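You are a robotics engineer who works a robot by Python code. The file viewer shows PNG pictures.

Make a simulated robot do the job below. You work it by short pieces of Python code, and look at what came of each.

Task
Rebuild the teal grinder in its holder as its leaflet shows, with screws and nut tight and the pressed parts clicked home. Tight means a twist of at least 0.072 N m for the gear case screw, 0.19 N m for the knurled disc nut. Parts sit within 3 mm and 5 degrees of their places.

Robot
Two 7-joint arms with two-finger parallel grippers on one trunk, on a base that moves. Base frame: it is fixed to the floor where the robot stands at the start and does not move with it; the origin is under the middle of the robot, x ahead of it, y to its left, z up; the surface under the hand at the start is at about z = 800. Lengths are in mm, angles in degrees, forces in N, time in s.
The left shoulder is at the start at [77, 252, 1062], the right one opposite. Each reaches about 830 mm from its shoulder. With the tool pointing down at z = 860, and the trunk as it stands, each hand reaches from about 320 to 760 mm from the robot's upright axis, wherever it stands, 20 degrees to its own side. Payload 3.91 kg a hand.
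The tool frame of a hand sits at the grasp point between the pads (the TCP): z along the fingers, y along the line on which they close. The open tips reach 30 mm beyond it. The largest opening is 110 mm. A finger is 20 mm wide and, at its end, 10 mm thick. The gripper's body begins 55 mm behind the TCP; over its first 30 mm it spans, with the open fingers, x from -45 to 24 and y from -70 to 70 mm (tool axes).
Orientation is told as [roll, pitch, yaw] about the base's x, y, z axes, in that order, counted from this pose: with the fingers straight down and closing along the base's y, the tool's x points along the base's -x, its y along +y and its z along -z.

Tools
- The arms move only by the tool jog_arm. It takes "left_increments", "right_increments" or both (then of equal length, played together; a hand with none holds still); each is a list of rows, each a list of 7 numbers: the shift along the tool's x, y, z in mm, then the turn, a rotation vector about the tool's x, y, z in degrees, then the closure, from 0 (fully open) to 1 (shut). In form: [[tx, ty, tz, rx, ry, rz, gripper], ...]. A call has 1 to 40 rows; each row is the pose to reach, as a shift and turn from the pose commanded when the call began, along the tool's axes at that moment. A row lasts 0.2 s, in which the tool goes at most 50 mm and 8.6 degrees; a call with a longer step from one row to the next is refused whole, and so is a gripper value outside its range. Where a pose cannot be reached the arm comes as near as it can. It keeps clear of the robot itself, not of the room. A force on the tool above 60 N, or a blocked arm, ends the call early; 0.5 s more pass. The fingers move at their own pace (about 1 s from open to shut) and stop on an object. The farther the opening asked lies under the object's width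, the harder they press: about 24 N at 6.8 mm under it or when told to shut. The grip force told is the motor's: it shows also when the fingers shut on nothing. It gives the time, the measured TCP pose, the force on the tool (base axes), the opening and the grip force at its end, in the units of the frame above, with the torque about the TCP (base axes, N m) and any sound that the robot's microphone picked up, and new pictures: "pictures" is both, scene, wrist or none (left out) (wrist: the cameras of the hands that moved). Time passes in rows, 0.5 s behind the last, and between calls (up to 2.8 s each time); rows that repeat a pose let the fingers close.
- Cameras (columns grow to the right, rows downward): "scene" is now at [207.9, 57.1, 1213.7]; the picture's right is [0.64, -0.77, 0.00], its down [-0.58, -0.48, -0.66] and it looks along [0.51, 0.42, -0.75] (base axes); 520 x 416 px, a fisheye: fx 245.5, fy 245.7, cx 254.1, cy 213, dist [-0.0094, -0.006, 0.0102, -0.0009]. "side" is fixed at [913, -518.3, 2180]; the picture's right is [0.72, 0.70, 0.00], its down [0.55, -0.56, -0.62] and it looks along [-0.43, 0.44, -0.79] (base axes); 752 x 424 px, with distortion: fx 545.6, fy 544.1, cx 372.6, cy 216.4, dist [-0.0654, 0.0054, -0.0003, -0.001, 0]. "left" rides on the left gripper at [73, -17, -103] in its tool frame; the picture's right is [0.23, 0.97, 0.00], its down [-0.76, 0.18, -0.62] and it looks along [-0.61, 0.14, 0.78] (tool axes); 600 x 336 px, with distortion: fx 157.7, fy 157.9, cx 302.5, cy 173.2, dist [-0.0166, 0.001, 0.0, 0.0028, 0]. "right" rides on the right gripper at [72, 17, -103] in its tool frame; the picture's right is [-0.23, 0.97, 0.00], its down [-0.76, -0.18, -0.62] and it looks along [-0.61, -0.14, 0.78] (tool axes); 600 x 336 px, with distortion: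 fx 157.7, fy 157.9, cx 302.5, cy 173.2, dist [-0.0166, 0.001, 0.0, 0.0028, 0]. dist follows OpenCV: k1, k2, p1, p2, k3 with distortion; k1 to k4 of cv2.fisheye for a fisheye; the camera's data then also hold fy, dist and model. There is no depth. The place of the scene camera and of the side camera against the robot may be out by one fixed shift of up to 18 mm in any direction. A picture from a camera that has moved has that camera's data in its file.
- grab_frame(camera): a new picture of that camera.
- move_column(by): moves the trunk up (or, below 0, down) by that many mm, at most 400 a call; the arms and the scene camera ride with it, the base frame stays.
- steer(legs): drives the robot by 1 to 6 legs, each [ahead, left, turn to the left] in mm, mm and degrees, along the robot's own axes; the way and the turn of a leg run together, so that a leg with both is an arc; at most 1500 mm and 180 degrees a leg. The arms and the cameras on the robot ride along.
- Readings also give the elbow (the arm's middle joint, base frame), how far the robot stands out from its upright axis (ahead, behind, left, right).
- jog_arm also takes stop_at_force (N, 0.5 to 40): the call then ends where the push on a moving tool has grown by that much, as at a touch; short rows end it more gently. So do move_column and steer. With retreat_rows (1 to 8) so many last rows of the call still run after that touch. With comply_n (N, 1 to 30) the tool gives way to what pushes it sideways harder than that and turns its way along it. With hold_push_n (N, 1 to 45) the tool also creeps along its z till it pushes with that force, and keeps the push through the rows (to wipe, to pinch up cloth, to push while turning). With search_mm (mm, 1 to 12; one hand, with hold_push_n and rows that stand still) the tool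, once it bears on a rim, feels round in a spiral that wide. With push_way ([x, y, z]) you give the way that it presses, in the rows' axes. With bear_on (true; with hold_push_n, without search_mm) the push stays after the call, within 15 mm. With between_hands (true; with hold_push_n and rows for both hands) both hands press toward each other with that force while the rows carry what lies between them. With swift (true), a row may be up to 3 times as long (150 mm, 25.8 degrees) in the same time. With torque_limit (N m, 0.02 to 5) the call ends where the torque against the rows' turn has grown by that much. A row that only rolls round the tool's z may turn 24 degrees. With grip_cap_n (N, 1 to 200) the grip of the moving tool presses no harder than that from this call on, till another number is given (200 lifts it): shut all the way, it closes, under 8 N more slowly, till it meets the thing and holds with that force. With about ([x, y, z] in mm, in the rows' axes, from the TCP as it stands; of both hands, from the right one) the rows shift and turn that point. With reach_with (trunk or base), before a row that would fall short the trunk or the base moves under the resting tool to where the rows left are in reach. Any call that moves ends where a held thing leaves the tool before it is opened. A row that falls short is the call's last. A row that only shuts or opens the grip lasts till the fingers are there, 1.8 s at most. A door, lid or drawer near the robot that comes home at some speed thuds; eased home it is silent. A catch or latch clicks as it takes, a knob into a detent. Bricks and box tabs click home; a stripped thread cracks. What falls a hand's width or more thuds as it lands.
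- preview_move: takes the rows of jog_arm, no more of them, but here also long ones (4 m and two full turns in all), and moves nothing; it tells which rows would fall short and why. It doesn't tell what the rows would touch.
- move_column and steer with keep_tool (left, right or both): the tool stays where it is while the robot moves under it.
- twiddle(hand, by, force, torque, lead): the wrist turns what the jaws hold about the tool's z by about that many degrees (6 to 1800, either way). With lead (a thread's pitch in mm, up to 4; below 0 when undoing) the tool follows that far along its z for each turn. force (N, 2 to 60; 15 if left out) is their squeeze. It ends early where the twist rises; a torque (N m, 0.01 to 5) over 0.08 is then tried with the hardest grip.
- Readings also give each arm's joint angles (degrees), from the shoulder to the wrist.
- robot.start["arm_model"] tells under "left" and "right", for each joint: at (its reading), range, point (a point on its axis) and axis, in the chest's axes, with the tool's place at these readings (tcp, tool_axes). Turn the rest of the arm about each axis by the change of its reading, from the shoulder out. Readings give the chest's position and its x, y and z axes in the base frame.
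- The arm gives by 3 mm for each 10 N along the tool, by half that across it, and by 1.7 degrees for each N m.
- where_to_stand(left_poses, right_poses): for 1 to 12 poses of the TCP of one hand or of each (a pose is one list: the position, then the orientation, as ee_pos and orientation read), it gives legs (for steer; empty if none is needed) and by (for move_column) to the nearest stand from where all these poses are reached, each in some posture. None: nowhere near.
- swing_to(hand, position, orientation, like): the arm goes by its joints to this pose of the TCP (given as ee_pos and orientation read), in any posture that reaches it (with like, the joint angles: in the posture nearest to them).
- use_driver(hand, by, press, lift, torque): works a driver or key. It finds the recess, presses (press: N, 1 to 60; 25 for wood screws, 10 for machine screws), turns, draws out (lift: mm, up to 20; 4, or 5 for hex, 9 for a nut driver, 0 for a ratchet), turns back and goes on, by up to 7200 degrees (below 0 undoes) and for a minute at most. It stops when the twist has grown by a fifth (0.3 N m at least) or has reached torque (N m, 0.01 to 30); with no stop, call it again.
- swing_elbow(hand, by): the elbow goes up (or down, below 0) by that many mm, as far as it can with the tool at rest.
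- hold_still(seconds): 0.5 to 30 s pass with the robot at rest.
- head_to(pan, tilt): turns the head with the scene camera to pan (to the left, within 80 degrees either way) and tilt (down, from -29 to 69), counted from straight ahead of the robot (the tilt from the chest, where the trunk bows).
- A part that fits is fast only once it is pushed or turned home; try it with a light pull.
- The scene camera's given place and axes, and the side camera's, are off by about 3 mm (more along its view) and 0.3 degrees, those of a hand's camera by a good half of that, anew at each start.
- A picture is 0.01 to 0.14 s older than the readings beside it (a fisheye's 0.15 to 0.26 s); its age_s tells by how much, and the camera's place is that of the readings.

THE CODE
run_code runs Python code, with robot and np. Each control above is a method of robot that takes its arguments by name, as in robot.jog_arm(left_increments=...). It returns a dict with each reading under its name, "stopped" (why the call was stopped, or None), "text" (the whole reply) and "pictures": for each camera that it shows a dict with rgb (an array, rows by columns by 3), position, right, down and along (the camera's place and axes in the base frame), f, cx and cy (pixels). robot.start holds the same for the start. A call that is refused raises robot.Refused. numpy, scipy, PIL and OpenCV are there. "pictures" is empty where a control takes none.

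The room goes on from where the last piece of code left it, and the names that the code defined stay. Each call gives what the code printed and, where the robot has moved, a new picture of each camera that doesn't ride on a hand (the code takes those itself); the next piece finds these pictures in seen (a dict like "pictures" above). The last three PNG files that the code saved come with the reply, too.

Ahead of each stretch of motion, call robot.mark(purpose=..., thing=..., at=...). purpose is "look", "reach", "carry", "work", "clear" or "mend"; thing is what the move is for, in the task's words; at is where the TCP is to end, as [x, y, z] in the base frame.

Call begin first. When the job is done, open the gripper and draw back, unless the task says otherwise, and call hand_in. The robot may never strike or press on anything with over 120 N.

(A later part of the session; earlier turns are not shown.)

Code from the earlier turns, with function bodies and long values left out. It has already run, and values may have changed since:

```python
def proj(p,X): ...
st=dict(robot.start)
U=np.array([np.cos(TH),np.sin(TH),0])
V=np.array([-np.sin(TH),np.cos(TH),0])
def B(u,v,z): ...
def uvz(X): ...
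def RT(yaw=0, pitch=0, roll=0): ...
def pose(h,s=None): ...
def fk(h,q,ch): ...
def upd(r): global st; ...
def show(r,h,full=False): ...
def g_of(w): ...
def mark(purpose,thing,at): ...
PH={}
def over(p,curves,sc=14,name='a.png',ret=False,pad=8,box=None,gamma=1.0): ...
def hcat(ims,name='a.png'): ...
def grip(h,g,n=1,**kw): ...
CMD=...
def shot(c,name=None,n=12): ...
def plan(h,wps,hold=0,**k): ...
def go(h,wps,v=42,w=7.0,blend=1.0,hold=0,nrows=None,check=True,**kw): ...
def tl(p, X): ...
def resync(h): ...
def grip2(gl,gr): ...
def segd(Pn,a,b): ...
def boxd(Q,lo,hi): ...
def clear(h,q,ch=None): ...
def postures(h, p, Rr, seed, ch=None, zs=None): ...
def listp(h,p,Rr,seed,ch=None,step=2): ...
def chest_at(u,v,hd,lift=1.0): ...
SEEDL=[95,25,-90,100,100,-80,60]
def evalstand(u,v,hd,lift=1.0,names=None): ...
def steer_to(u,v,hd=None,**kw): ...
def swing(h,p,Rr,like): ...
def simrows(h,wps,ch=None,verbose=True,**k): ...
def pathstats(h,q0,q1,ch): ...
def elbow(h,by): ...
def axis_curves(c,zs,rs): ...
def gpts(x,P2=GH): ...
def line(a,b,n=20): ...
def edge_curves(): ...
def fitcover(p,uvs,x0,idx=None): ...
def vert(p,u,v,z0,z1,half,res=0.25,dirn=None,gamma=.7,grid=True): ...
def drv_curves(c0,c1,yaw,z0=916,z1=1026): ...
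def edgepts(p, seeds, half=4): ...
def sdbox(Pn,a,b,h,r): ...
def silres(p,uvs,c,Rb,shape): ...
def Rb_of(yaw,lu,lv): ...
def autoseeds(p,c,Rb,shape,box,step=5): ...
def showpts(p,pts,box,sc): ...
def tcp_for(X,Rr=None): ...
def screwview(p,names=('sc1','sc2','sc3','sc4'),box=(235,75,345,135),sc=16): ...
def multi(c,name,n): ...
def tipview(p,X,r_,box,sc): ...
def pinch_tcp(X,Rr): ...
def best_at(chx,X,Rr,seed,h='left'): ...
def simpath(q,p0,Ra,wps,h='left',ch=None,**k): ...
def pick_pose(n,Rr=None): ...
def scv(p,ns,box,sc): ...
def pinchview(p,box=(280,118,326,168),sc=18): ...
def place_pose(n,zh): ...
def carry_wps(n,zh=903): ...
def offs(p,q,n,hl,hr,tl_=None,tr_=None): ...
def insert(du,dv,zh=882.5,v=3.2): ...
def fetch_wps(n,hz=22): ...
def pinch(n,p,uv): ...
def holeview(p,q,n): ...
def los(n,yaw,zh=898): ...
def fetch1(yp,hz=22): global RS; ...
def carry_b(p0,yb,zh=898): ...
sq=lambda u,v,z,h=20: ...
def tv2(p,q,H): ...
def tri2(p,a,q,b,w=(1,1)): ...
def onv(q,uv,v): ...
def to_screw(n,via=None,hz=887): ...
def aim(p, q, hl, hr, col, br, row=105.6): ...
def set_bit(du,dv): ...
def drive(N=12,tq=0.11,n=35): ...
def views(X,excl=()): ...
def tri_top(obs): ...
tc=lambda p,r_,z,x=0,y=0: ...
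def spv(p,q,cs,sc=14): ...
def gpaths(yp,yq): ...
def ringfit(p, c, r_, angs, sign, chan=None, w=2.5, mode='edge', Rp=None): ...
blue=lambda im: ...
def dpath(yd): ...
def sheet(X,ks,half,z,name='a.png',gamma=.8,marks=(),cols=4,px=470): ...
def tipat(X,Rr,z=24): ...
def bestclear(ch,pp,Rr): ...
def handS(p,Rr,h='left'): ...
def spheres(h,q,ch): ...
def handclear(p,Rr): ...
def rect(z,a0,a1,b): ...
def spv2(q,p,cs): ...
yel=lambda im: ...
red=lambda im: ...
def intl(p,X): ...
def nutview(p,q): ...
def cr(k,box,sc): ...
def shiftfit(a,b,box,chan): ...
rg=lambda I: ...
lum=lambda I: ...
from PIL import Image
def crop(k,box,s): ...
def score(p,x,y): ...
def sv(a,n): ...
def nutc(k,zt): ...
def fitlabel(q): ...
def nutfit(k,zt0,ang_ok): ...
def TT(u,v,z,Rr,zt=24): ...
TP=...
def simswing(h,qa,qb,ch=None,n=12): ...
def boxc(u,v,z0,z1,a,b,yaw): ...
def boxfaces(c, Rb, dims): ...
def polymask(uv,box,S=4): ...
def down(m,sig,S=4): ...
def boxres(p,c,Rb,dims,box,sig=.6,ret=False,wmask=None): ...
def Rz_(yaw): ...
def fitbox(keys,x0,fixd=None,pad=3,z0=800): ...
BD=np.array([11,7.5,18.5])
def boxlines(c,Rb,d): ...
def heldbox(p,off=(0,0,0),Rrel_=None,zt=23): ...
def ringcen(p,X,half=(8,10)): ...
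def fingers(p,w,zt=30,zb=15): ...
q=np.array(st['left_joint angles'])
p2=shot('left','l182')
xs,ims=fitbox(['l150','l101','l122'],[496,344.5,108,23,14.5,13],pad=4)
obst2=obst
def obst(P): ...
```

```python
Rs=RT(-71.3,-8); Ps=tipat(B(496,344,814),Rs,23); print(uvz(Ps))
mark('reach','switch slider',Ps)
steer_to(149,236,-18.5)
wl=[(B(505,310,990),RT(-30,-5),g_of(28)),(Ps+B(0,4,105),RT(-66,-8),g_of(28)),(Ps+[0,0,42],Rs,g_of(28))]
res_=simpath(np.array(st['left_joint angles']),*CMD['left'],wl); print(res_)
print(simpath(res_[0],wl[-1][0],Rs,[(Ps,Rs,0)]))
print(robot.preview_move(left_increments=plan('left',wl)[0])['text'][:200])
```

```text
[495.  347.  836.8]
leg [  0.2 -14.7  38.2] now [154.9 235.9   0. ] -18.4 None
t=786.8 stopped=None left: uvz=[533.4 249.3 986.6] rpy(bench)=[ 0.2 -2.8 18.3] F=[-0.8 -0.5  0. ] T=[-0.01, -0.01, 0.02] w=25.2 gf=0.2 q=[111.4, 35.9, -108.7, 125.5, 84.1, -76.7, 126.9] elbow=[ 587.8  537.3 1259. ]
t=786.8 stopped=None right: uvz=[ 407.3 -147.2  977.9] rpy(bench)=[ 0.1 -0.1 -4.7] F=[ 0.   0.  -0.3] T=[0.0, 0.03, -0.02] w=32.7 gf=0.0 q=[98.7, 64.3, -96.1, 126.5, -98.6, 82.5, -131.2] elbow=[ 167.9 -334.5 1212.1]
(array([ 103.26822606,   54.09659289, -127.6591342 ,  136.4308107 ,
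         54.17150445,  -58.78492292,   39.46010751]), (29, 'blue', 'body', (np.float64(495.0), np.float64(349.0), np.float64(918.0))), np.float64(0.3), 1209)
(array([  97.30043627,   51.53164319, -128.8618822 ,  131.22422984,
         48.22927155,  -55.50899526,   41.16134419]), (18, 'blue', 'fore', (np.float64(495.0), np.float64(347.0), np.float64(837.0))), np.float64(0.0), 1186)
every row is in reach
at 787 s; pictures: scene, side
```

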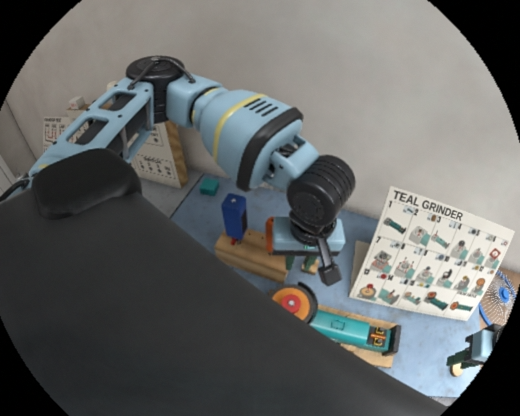

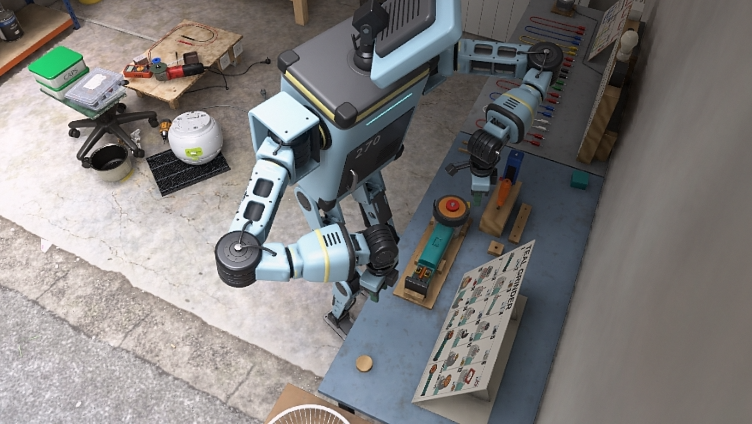

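```python
go('left',wl)
print(clear('left',st['left_joint angles']))
p=shot('left','l190'); Image.fromarray(p['rgb']).resize((1500,840),Image.LANCZOS).save('a.png')
SD=np.array([24,14,14.])
xs2,ims=fitbox(['l190','l150','l101'],[496,344,108.7,24,14,14],pad=4); hcat(ims[:1]+[over(p,boxlines(B(xs2[0],xs2[1],xs2[5]/2+800),Rz_(xs2[2]),xs2[3:6]),16,ret=True)],'b.png')
print(simpath(np.array(st['left_joint angles']),*CMD['left'],[(Ps,Rs,0)]))
```

```text
t=790.4 stopped=None left: uvz=[493.4 348.1 877.1] rpy(bench)=[  0.   -7.8 -71.1] F=[-0.3 -0.1 -0.6] T=[0.05, 0.02, 0.01] w=27.5 gf=0.0 q=[101.1, 55.0, -125.2, 136.5, 54.0, -60.4, 38.7] elbow=[ 544.1  641.2 1203. ]
   | left joints allow a turn about the tool's z of: [220.0, -140.0]
    err [-1.6  1.1 -1.7] [0.16 0.12 0.2 ] 16 rows
[(31, 'blue', 'body'), (38, 'orange', 'body')]
['l190', 'l150', 'l101'] [ 4.9556e+02  3.4499e+02  1.0845e+02  2.4200e+01  1.3830e+01  1.3460e+01
  5.4000e-01 -6.1000e-01  3.8000e-01 -1.2500e+00] rms 6.33
(array([  95.50052451,   52.47082415, -126.51201624,  131.30476927,
         48.38926507,  -56.75887644,   39.87415846]), (18, 'blue', 'fore', (np.float64(495.0), np.float64(347.0), np.float64(837.0))), np.float64(0.0), 1179)
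at 790 s; pictures: scene, side, a.png, b.png
```

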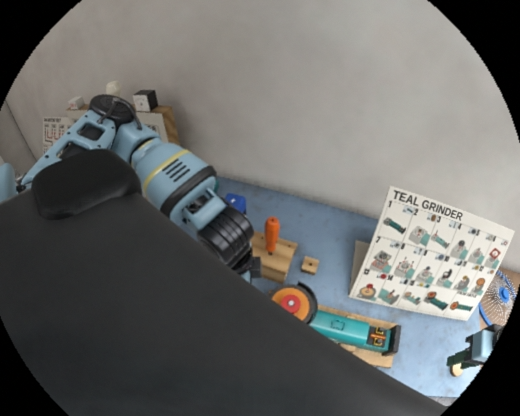

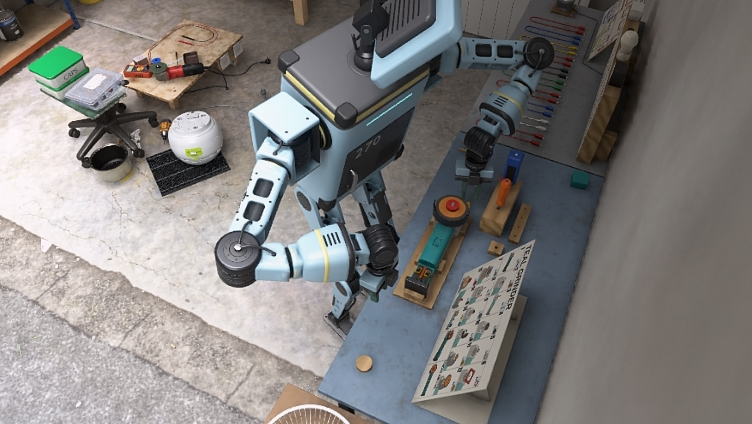

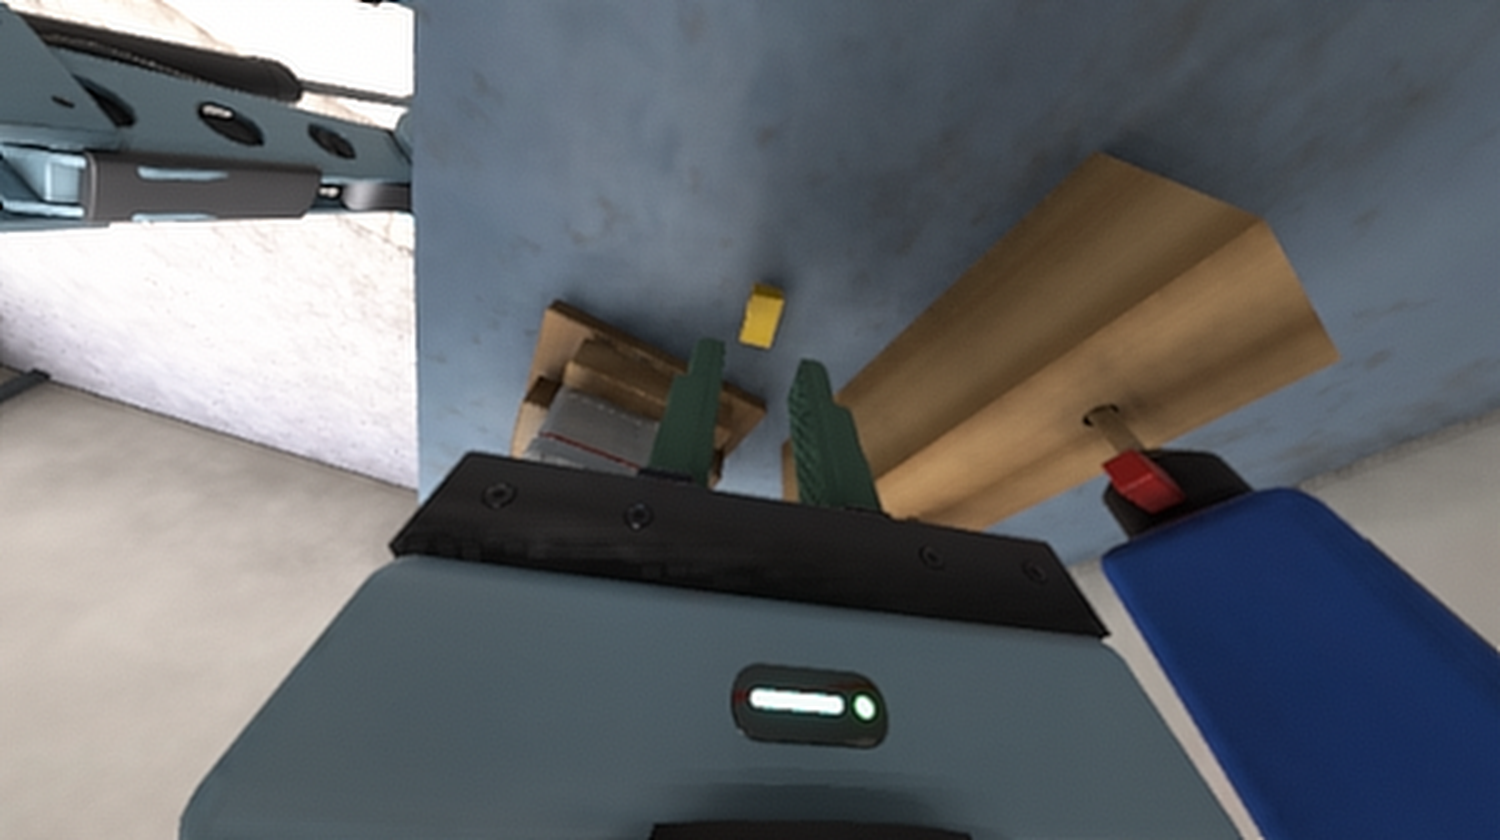

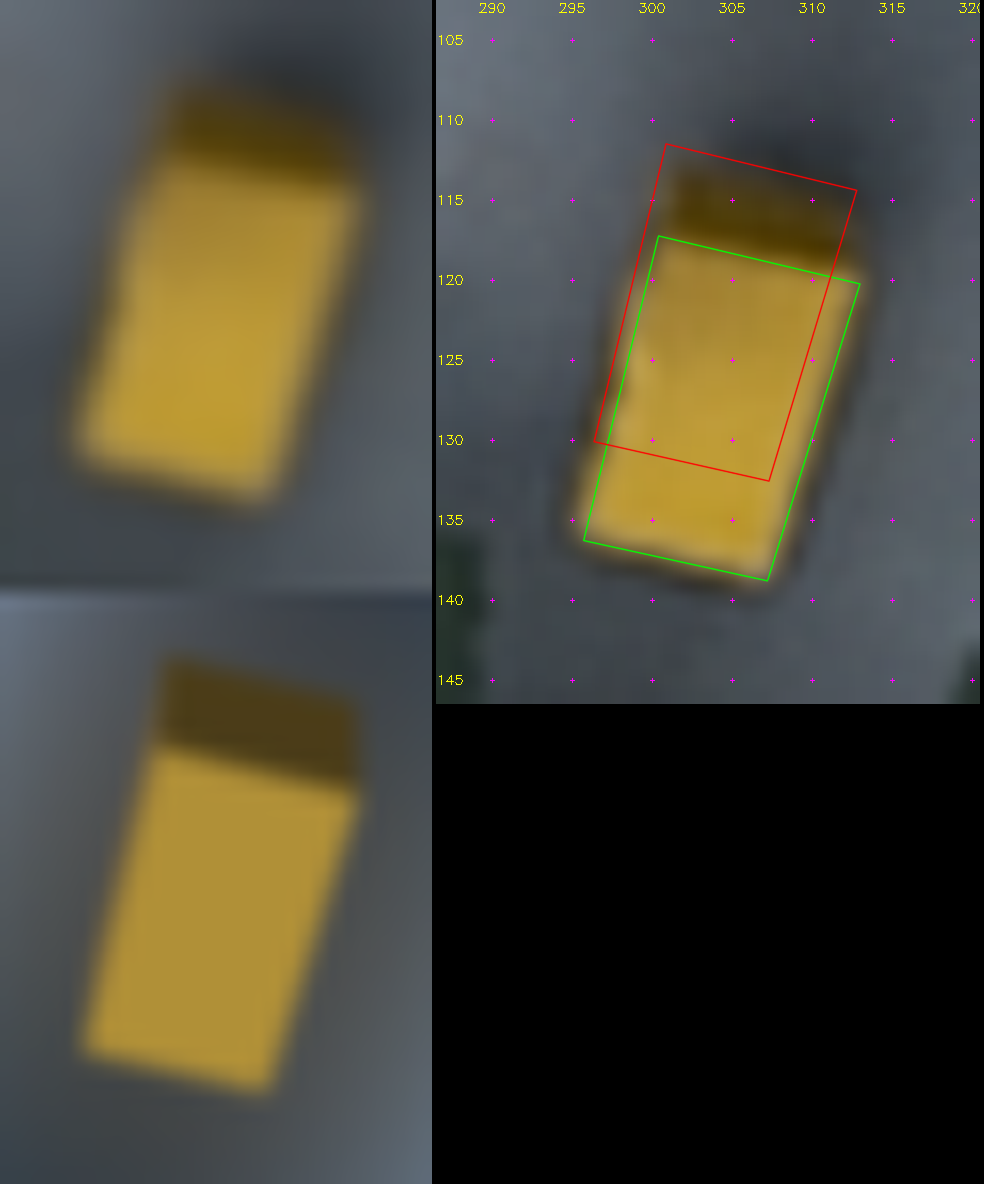

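```python
SD=np.array([24,14,12.7])
Rs=RT(-71.5,-8); Ps=tipat(B(495.6,345.0,812.7),Rs,23.3)
mark('reach','switch slider',Ps)
go('left',[(Ps,Rs,g_of(22))],v=16)
print(clear('left',st['left_joint angles']))
p=shot('left','l191')
over(p,boxlines(B(495.6,345,806.35),Rz_(108.5),SD)+[tl(p,[[0,0,15],[0,0,45]]),tl(p,[[-10,0,30],[10,0,30]])],16,box=(280,122,326,170),gamma=.8)
```

```text
t=791.8 stopped=None left: uvz=[494.2 347.4 834.7] rpy(bench)=[  0.1  -8.2 -71.7] F=[ 0.4  0.7 -1. ] T=[-0.03, -0.05, 0.0] w=22.5 gf=0.0 q=[94.7, 53.0, -125.9, 131.4, 47.8, -56.8, 39.3] elbow=[ 545.3  633.6 1177.5]
   | left joints allow a turn about the tool's z of: [220.0, -150.0]
    err [-0.3 -0.7 -1.1] [-0.1  -0.2  -0.19] 5 rows
[(19, 'block', 'body'), (19, 'blue', 'fore')]
at 792 s; pictures: scene, side, a.png
```

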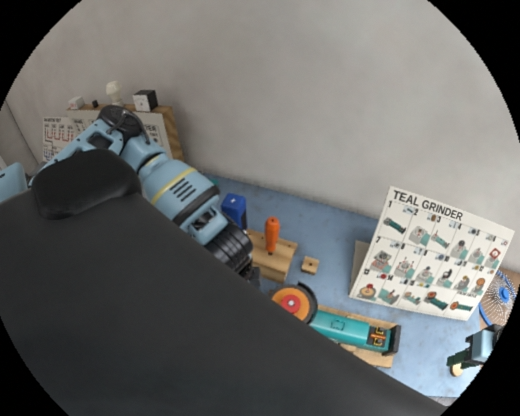

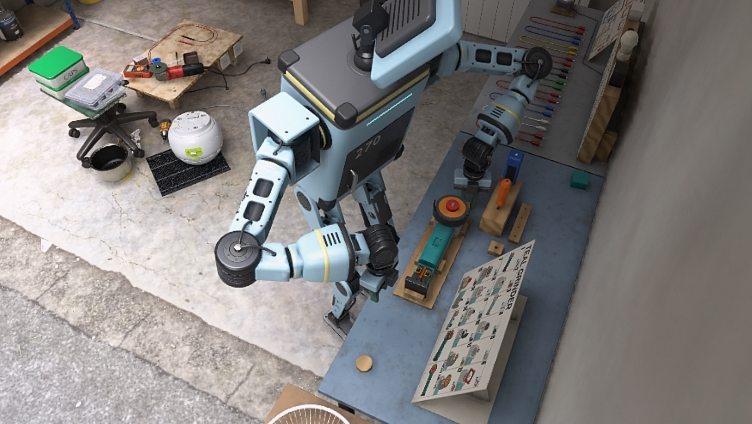

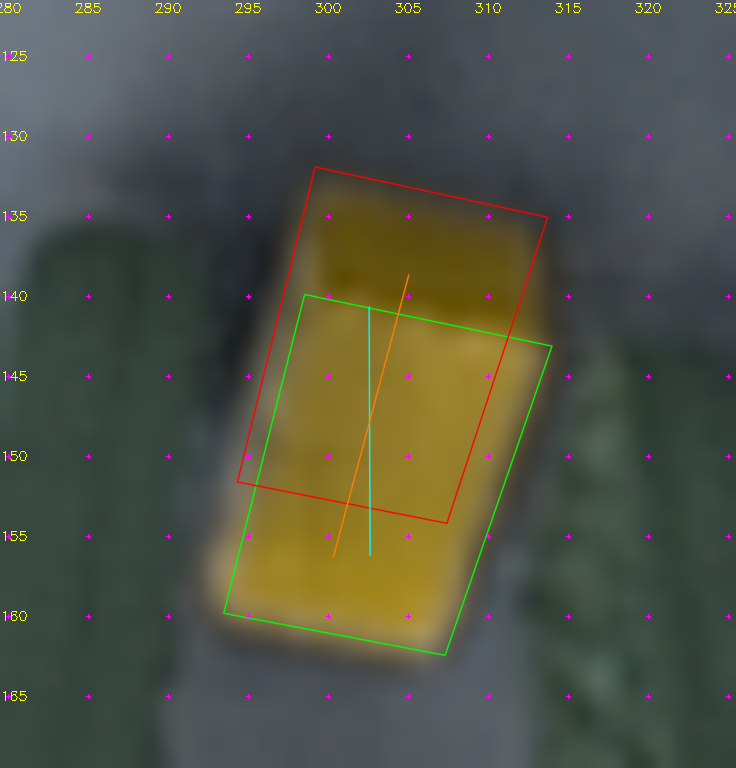

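```python
grip('left',1.0,grip_cap_n=200)
p=shot('left','l192')
Rrel=Rs.T@Rz_(108.5); BD_b=BD; BD=SD
Rf=RT(-90,-8); Pf=tipat(B(470.1,123,873.3+14+12.7),Rf,23.0); print(uvz(Pf))
wl=[(Ps+B(0,2,90),Rs,1.0),(B(486,325,985),RT(-76,-8),1.0),(B(474,190,985),Rf,1.0),(Pf+B(0,4,28),Rf,1.0),(Pf,Rf,1.0)]
res_=simpath(np.array(st['left_joint angles']),*CMD['left'],wl); print(res_)
assert res_[1][0]>12 and res_[2]<1 and st['left_gripper_width']>10
mark('carry','switch slider',Pf)
go('left',wl,v=38)
p2=shot('left','l193'); q=shot('right','r193')
fr=[boxc(470.1,123,873.3,873.3,31,21,90)[0],boxc(470.1,123,873.3,873.3,27,17,90)[0]]
hcat([over(p,heldbox(p),14,box=(280,115,326,170),ret=True),over(p2,fr+heldbox(p2),14,box=(280,110,326,170),ret=True),over(q,fr+heldbox(p2),12,ret=True)],'a.png')
```

```text
t=792.3 stopped=None left: uvz=[494.2 347.4 834.7] rpy(bench)=[  0.1  -8.2 -71.7] F=[ 1. -0. -1.] T=[-0.03, 0.04, -0.03] w=13.2 gf=23.5 q=[94.6, 53.0, -125.9, 131.4, 47.8, -56.8, 39.3] elbow=[ 545.7  634.1 1175.2]
   | left joints allow a turn about the tool's z of: [220.0, -150.0]
[470.1 126.2 922.8]
(array([ 104.0964244 ,   14.7962032 , -111.82955168,  115.04764578,
         75.60534774,  -63.5436469 ,   32.54822134]), (21, 'blue', 'fore', (np.float64(494.0), np.float64(348.0), np.float64(841.0))), np.float64(2.8), 1218)
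Traceback (most recent call last):
  File "code345", line 7, in <module>
    assert res_[1][0]>12 and res_[2]<1 and st['left_gripper_width']>10
           ^^^^^^^^^^^^^^^^^^^^^^^^^^^^^^^^^^^^^^^^^^^^^^^^^^^^^^^^^^^
AssertionError
at 792 s; pictures: scene, side
```

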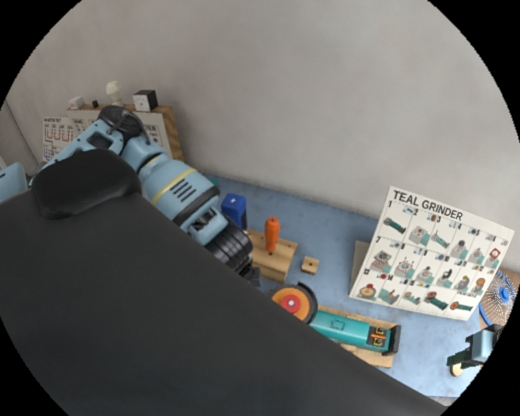

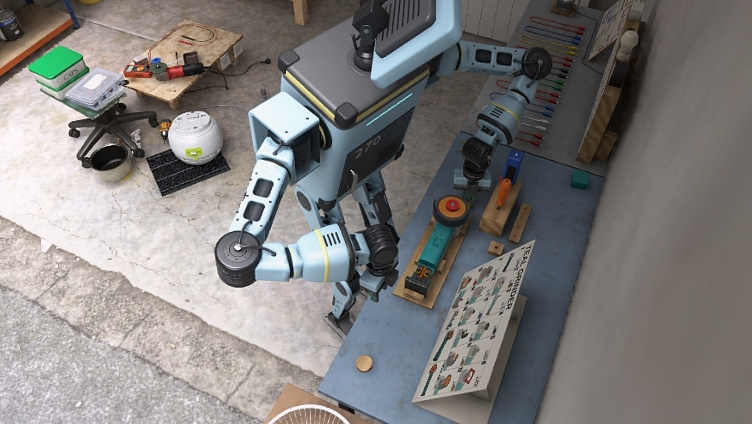

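```python
wl=[(Ps+B(1,1,85),Rs,1.0),(B(500,315,980),RT(-76,-5),1.0),(B(478,190,982),Rf,1.0),(Pf+B(0,4,28),Rf,1.0),(Pf,Rf,1.0)]
res_=simpath(np.array(st['left_joint angles']),*CMD['left'],wl); print(res_)
assert res_[1][0]>12 and res_[2]<1
mark('carry','switch slider',Pf)
go('left',wl,v=38)
p2=shot('left','l193'); q=shot('right','r193')
fr=[boxc(470.1,123,873.3,873.3,31,21,90)[0],boxc(470.1,123,873.3,873.3,27,17,90)[0]]
hcat([over(p,heldbox(p),14,box=(280,115,326,170),ret=True),over(p2,fr+heldbox(p2),14,box=(280,110,326,170),ret=True),over(q,fr+heldbox(p2),12,ret=True)],'a.png')
```

```text
(array([ 104.19108783,   14.75951772, -111.92459369,  115.04946397,
         75.65048667,  -63.4413652 ,   32.57855622]), (21, 'blue', 'fore', (np.float64(494.0), np.float64(348.0), np.float64(841.0))), np.float64(0.1), 1219)
t=795.2 stopped=None left: uvz=[470.7 126.9 923.3] rpy(bench)=[ -0.2  -7.9 -89.8] F=[ 0.1 -0.   0. ] T=[-0.04, -0.01, 0.01] w=13.1 gf=23.9 q=[104.0, 14.9, -111.7, 115.0, 75.8, -63.5, 32.3] elbow=[ 592.8  416.3 1219.9]
   | left joints allow a turn about the tool's z of: [210.0, -170.0]
    err [0.6 0.7 0.5] [0.03 0.22 0.17] 12 rows
at 795 s; pictures: scene, side, a.png
```

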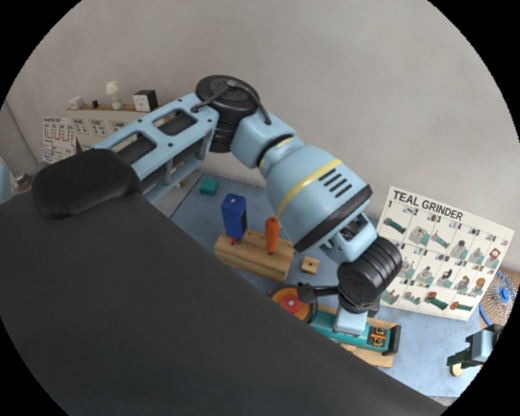

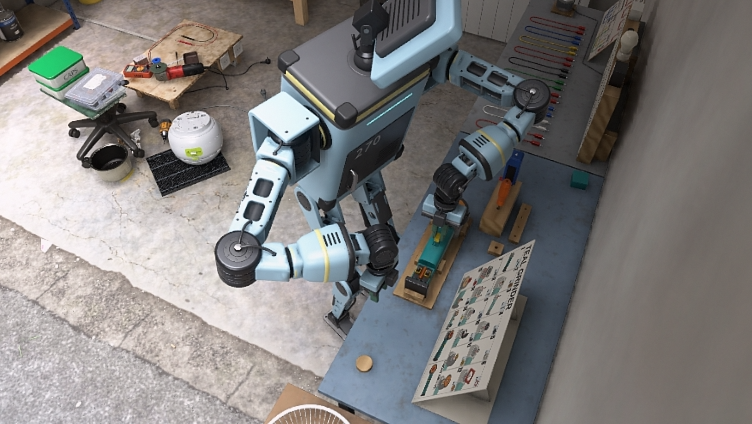

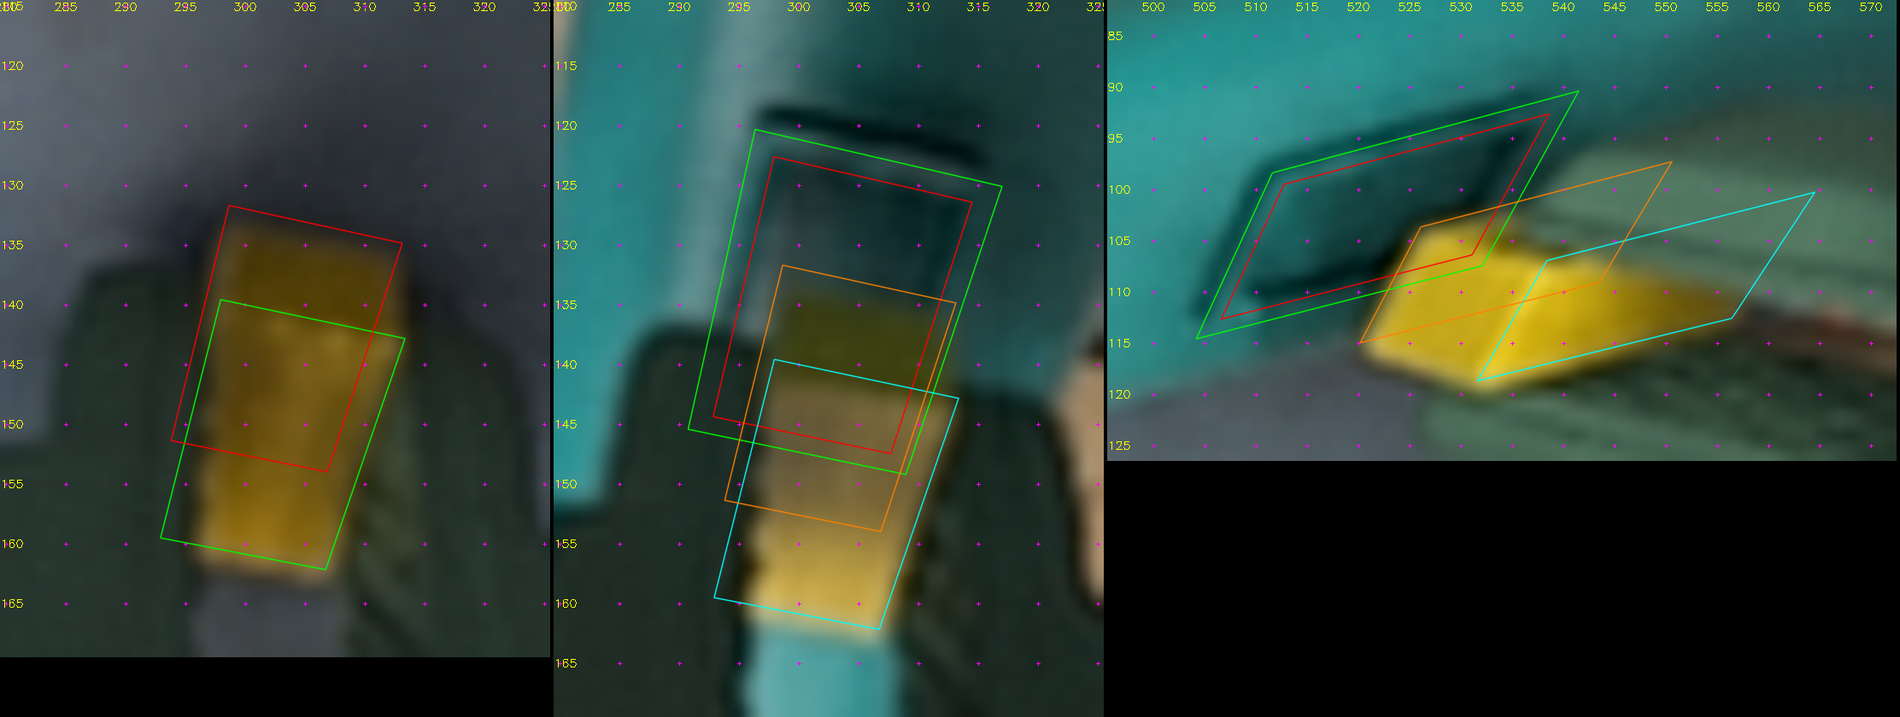

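```python
hb=heldbox(p2); bc=hb[1][:4].mean(0); print(uvz(bc))
d=B(470.1,123,873.3+3)-(bc+B(0.5,-0.75,2.0)); print(uvz(d))
mark('carry','switch slider',CMD['left'][0]+d-[0,0,6])
go('left',[(CMD['left'][0]+d,Rf,1.0)],v=10)
p2=shot('left','l194'); q=shot('right','r194'); hb=heldbox(p2); print(uvz(hb[1][:4].mean(0)))
hcat([over(p2,fr+hb,18,box=(282,118,326,168),ret=True,gamma=.6),over(q,fr+hb,18,box=(498,85,553,125),ret=True,gamma=.7)],'a.png')
hcat([crop(p2,282,118,326,168,18,ret=True,gamma=.6),crop(q,498,85,553,125,18,ret=True,gamma=.7)],'b.png')
```

```text
[470.3 123.4 887.4]
[ -0.7   0.4 -13.1]
t=796.3 stopped=None left: uvz=[470.9 126.2 909.1] rpy(bench)=[ -0.2  -7.9 -89.8] F=[ 0.6 -0.2 -0.2] T=[0.02, 0.01, 0.01] w=13.1 gf=23.8 q=[102.5, 14.5, -112.6, 114.1, 74.2, -62.9, 32.6] elbow=[ 591.9  416.9 1213.3]
   | left joints allow a turn about the tool's z of: [210.0, -170.0]
    err [ 1.4 -0.6 -0.8] [0.03 0.22 0.17] 3 rows
[470.  123.  873.9]
at 796 s; pictures: scene, side, a.png, b.png
```

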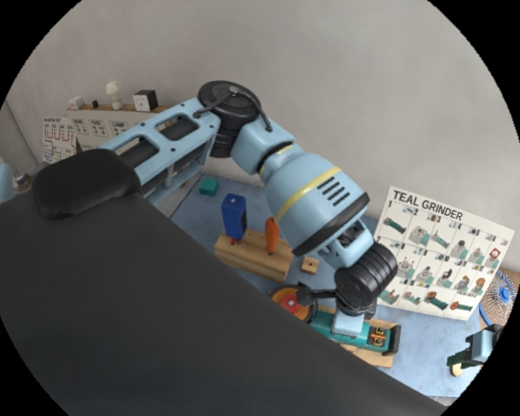

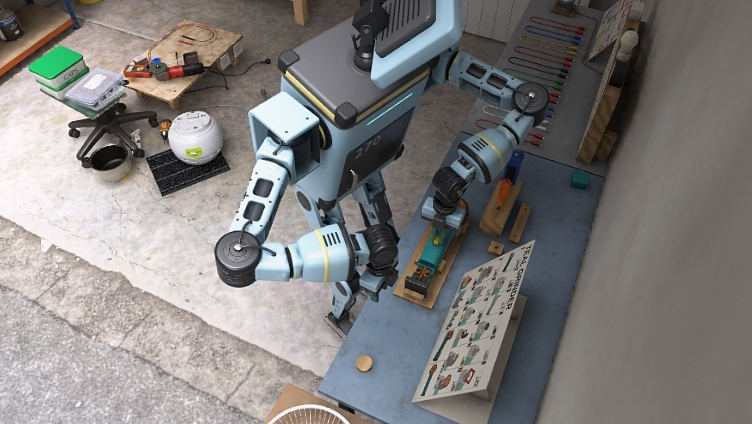

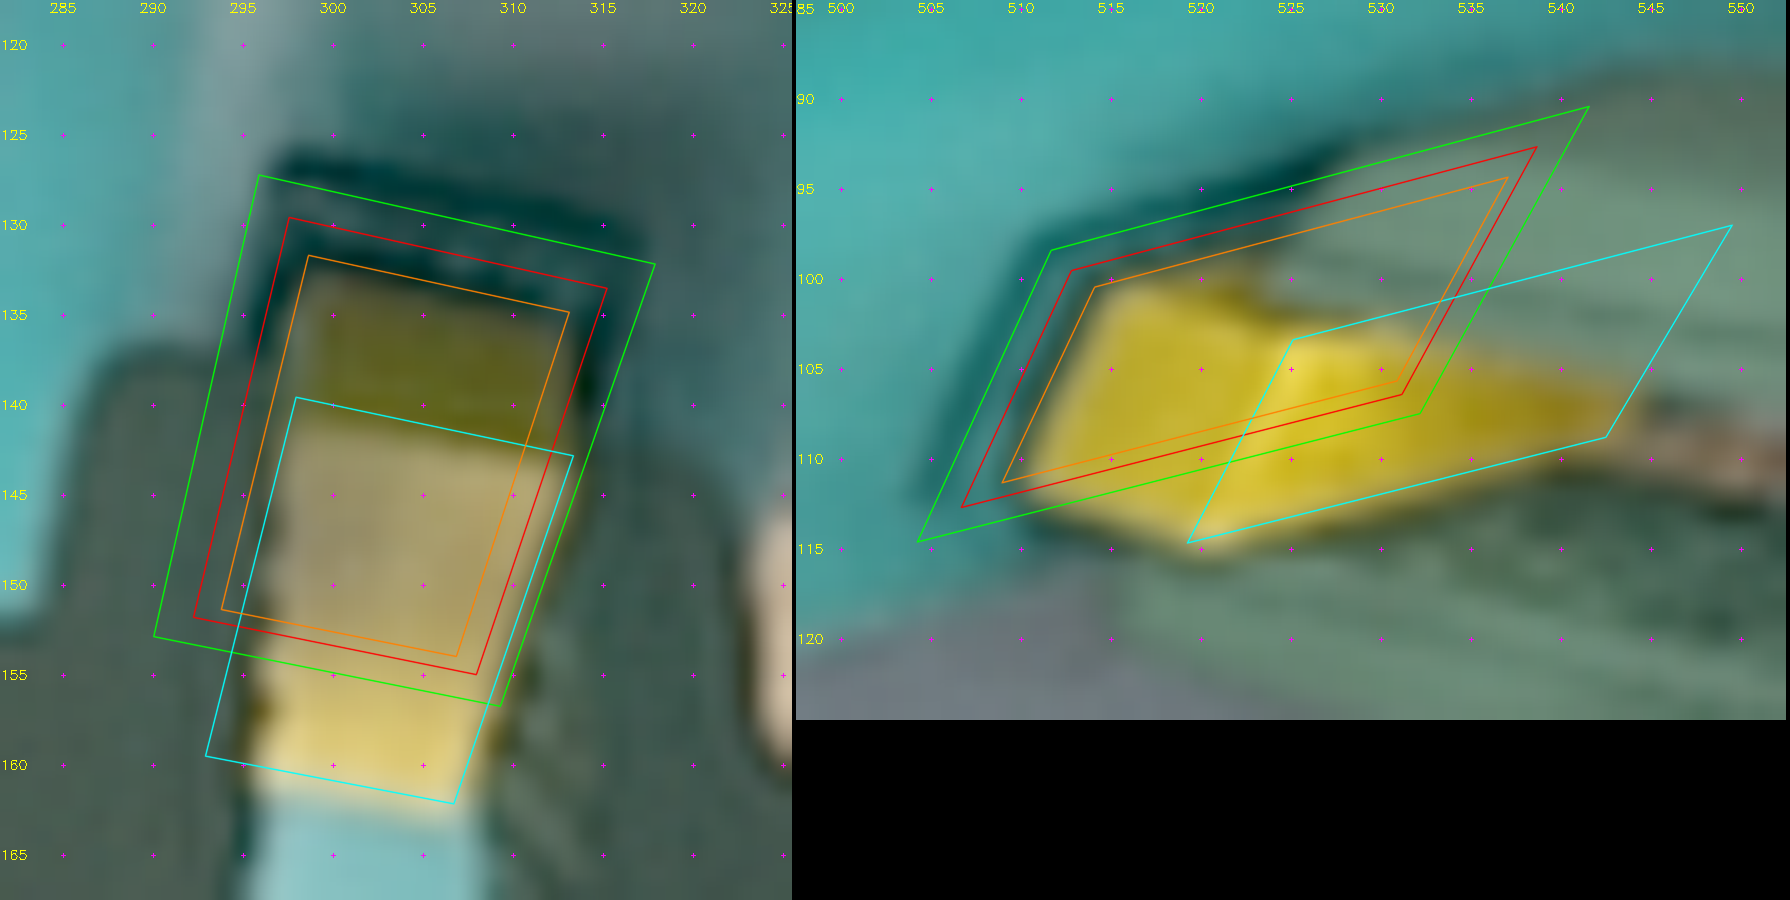

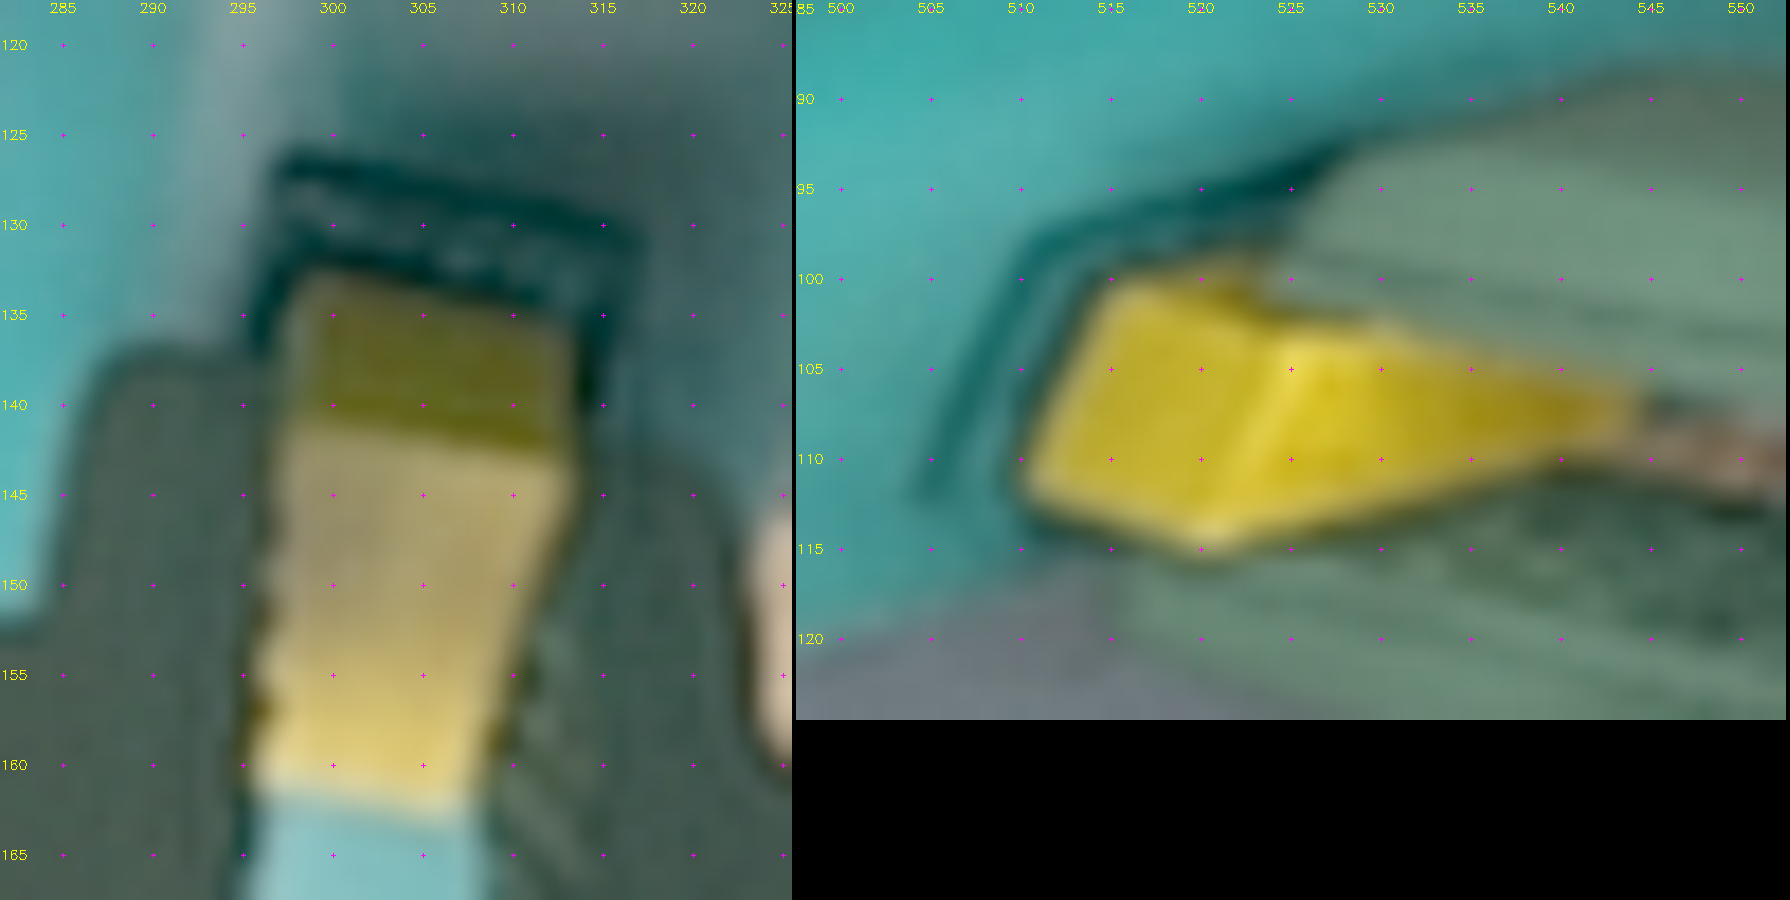

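```python
P0=CMD['left'][0]
go('left',[(P0-[0,0,9],Rf,1.0)],v=1.8,blend=0,stop_at_force=4)
p2=shot('left','l195'); q=shot('right','r195'); hb=heldbox(p2); print(uvz(hb[1][:4].mean(0)))
hcat([over(p2,fr+hb,18,box=(282,118,326,168),ret=True,gamma=.6),over(q,fr+hb,18,box=(498,85,553,125),ret=True,gamma=.7)],'a.png')
```

```text
t=797.6 stopped=stopped in row 4 (left hand): the force on the tool changed by as much as was asked; the commanded pose now lies on the row's line, as far along as the tool got left: uvz=[468.9 125.8 907.5] rpy(bench)=[ -0.2  -7.8 -89.8] F=[-0.8  1.9  0.1] T=[0.04, -0.02, 0.02] w=13.1 gf=23.9 q=[102.4, 14.5, -112.7, 113.9, 74.0, -62.9, 32.5] elbow=[ 588.6  414.8 1209. ]
   | left joints allow a turn about the tool's z of: [210.0, -170.0]
   | stopped in row 4 (left hand): the force on the tool changed by as much as was asked; the commanded pose now lies on the row's line, as far along as the tool got
    err [-1.1 -0.8  6.9] [0.12 0.25 0.17] 7 rows
[469.  123.2 872.1]
at 798 s; pictures: scene, side, a.png
```

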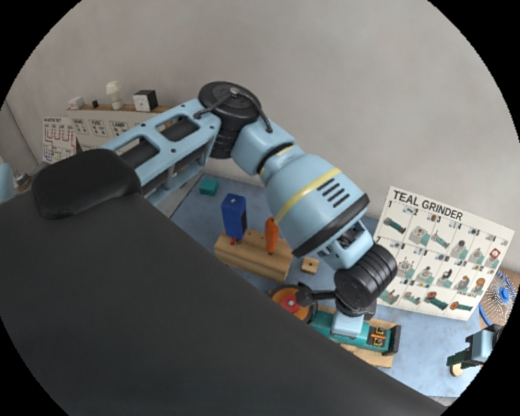

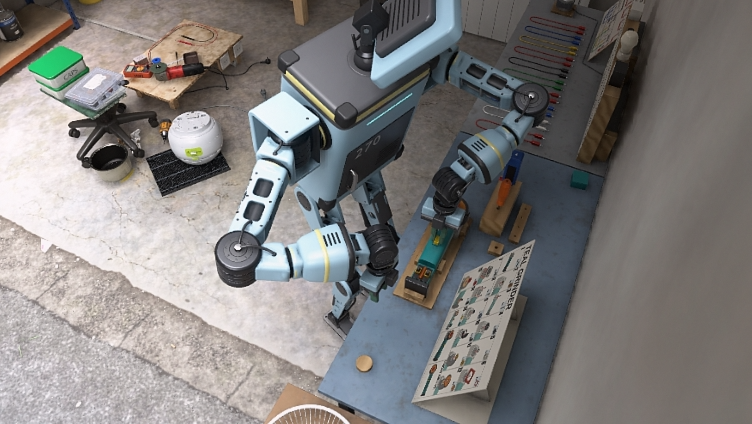

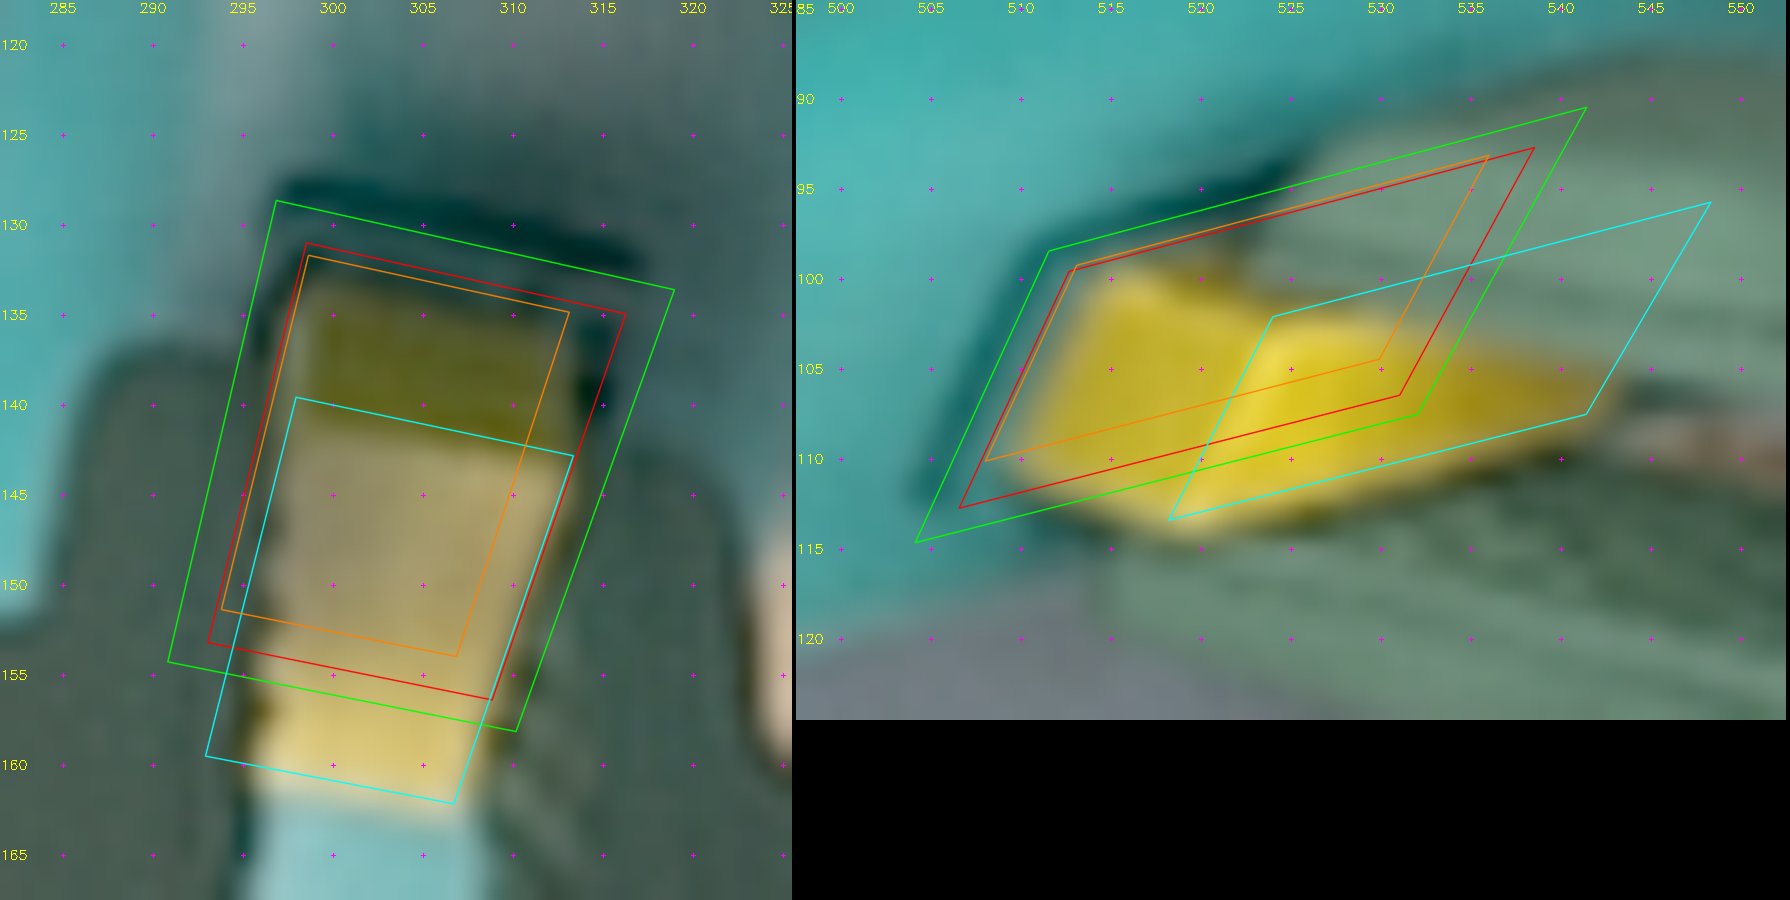

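```python
mark('work','switch slider',pose('left')[0]-[0,0,3])
Rr=pose('left')[1]; dn=[float(x) for x in Rr.T@np.array([0,0,-1.])]; dd=[float(x) for x in Rr.T@B(-0.15,0.6,0)]
r=upd(robot.jog_arm(left_increments=[dd+[0,0,0,1.0]]*9,hold_push_n=10,push_way=dn)); resync('left'); show(r,'left'); print('mean',uvz(st['left_mean force']))
p2=shot('left','l196'); q=shot('right','r196'); hb=heldbox(p2); print(uvz(hb[1][:4].mean(0)))
hcat([over(p2,fr+hb,18,box=(282,118,326,168),ret=True,gamma=.6),over(q,fr+hb,18,box=(498,85,553,125),ret=True,gamma=.7)],'a.png')
```

```text
t=799.5 stopped=None left: uvz=[470.6 128.1 905. ] rpy(bench)=[ -0.2  -8.  -89.8] F=[0.9 2.6 9.2] T=[0.0, 0.02, 0.0] w=13.1 gf=24.1 q=[102.0, 14.7, -112.9, 113.9, 73.4, -62.6, 32.5] elbow=[ 589.   415.2 1207.5]
   | left joints allow a turn about the tool's z of: [210.0, -170.0]
   | heard: snap
mean [0.8 2.2 8.8]
[470.1 124.5 869.5]
at 800 s; pictures: scene, side, a.png
```

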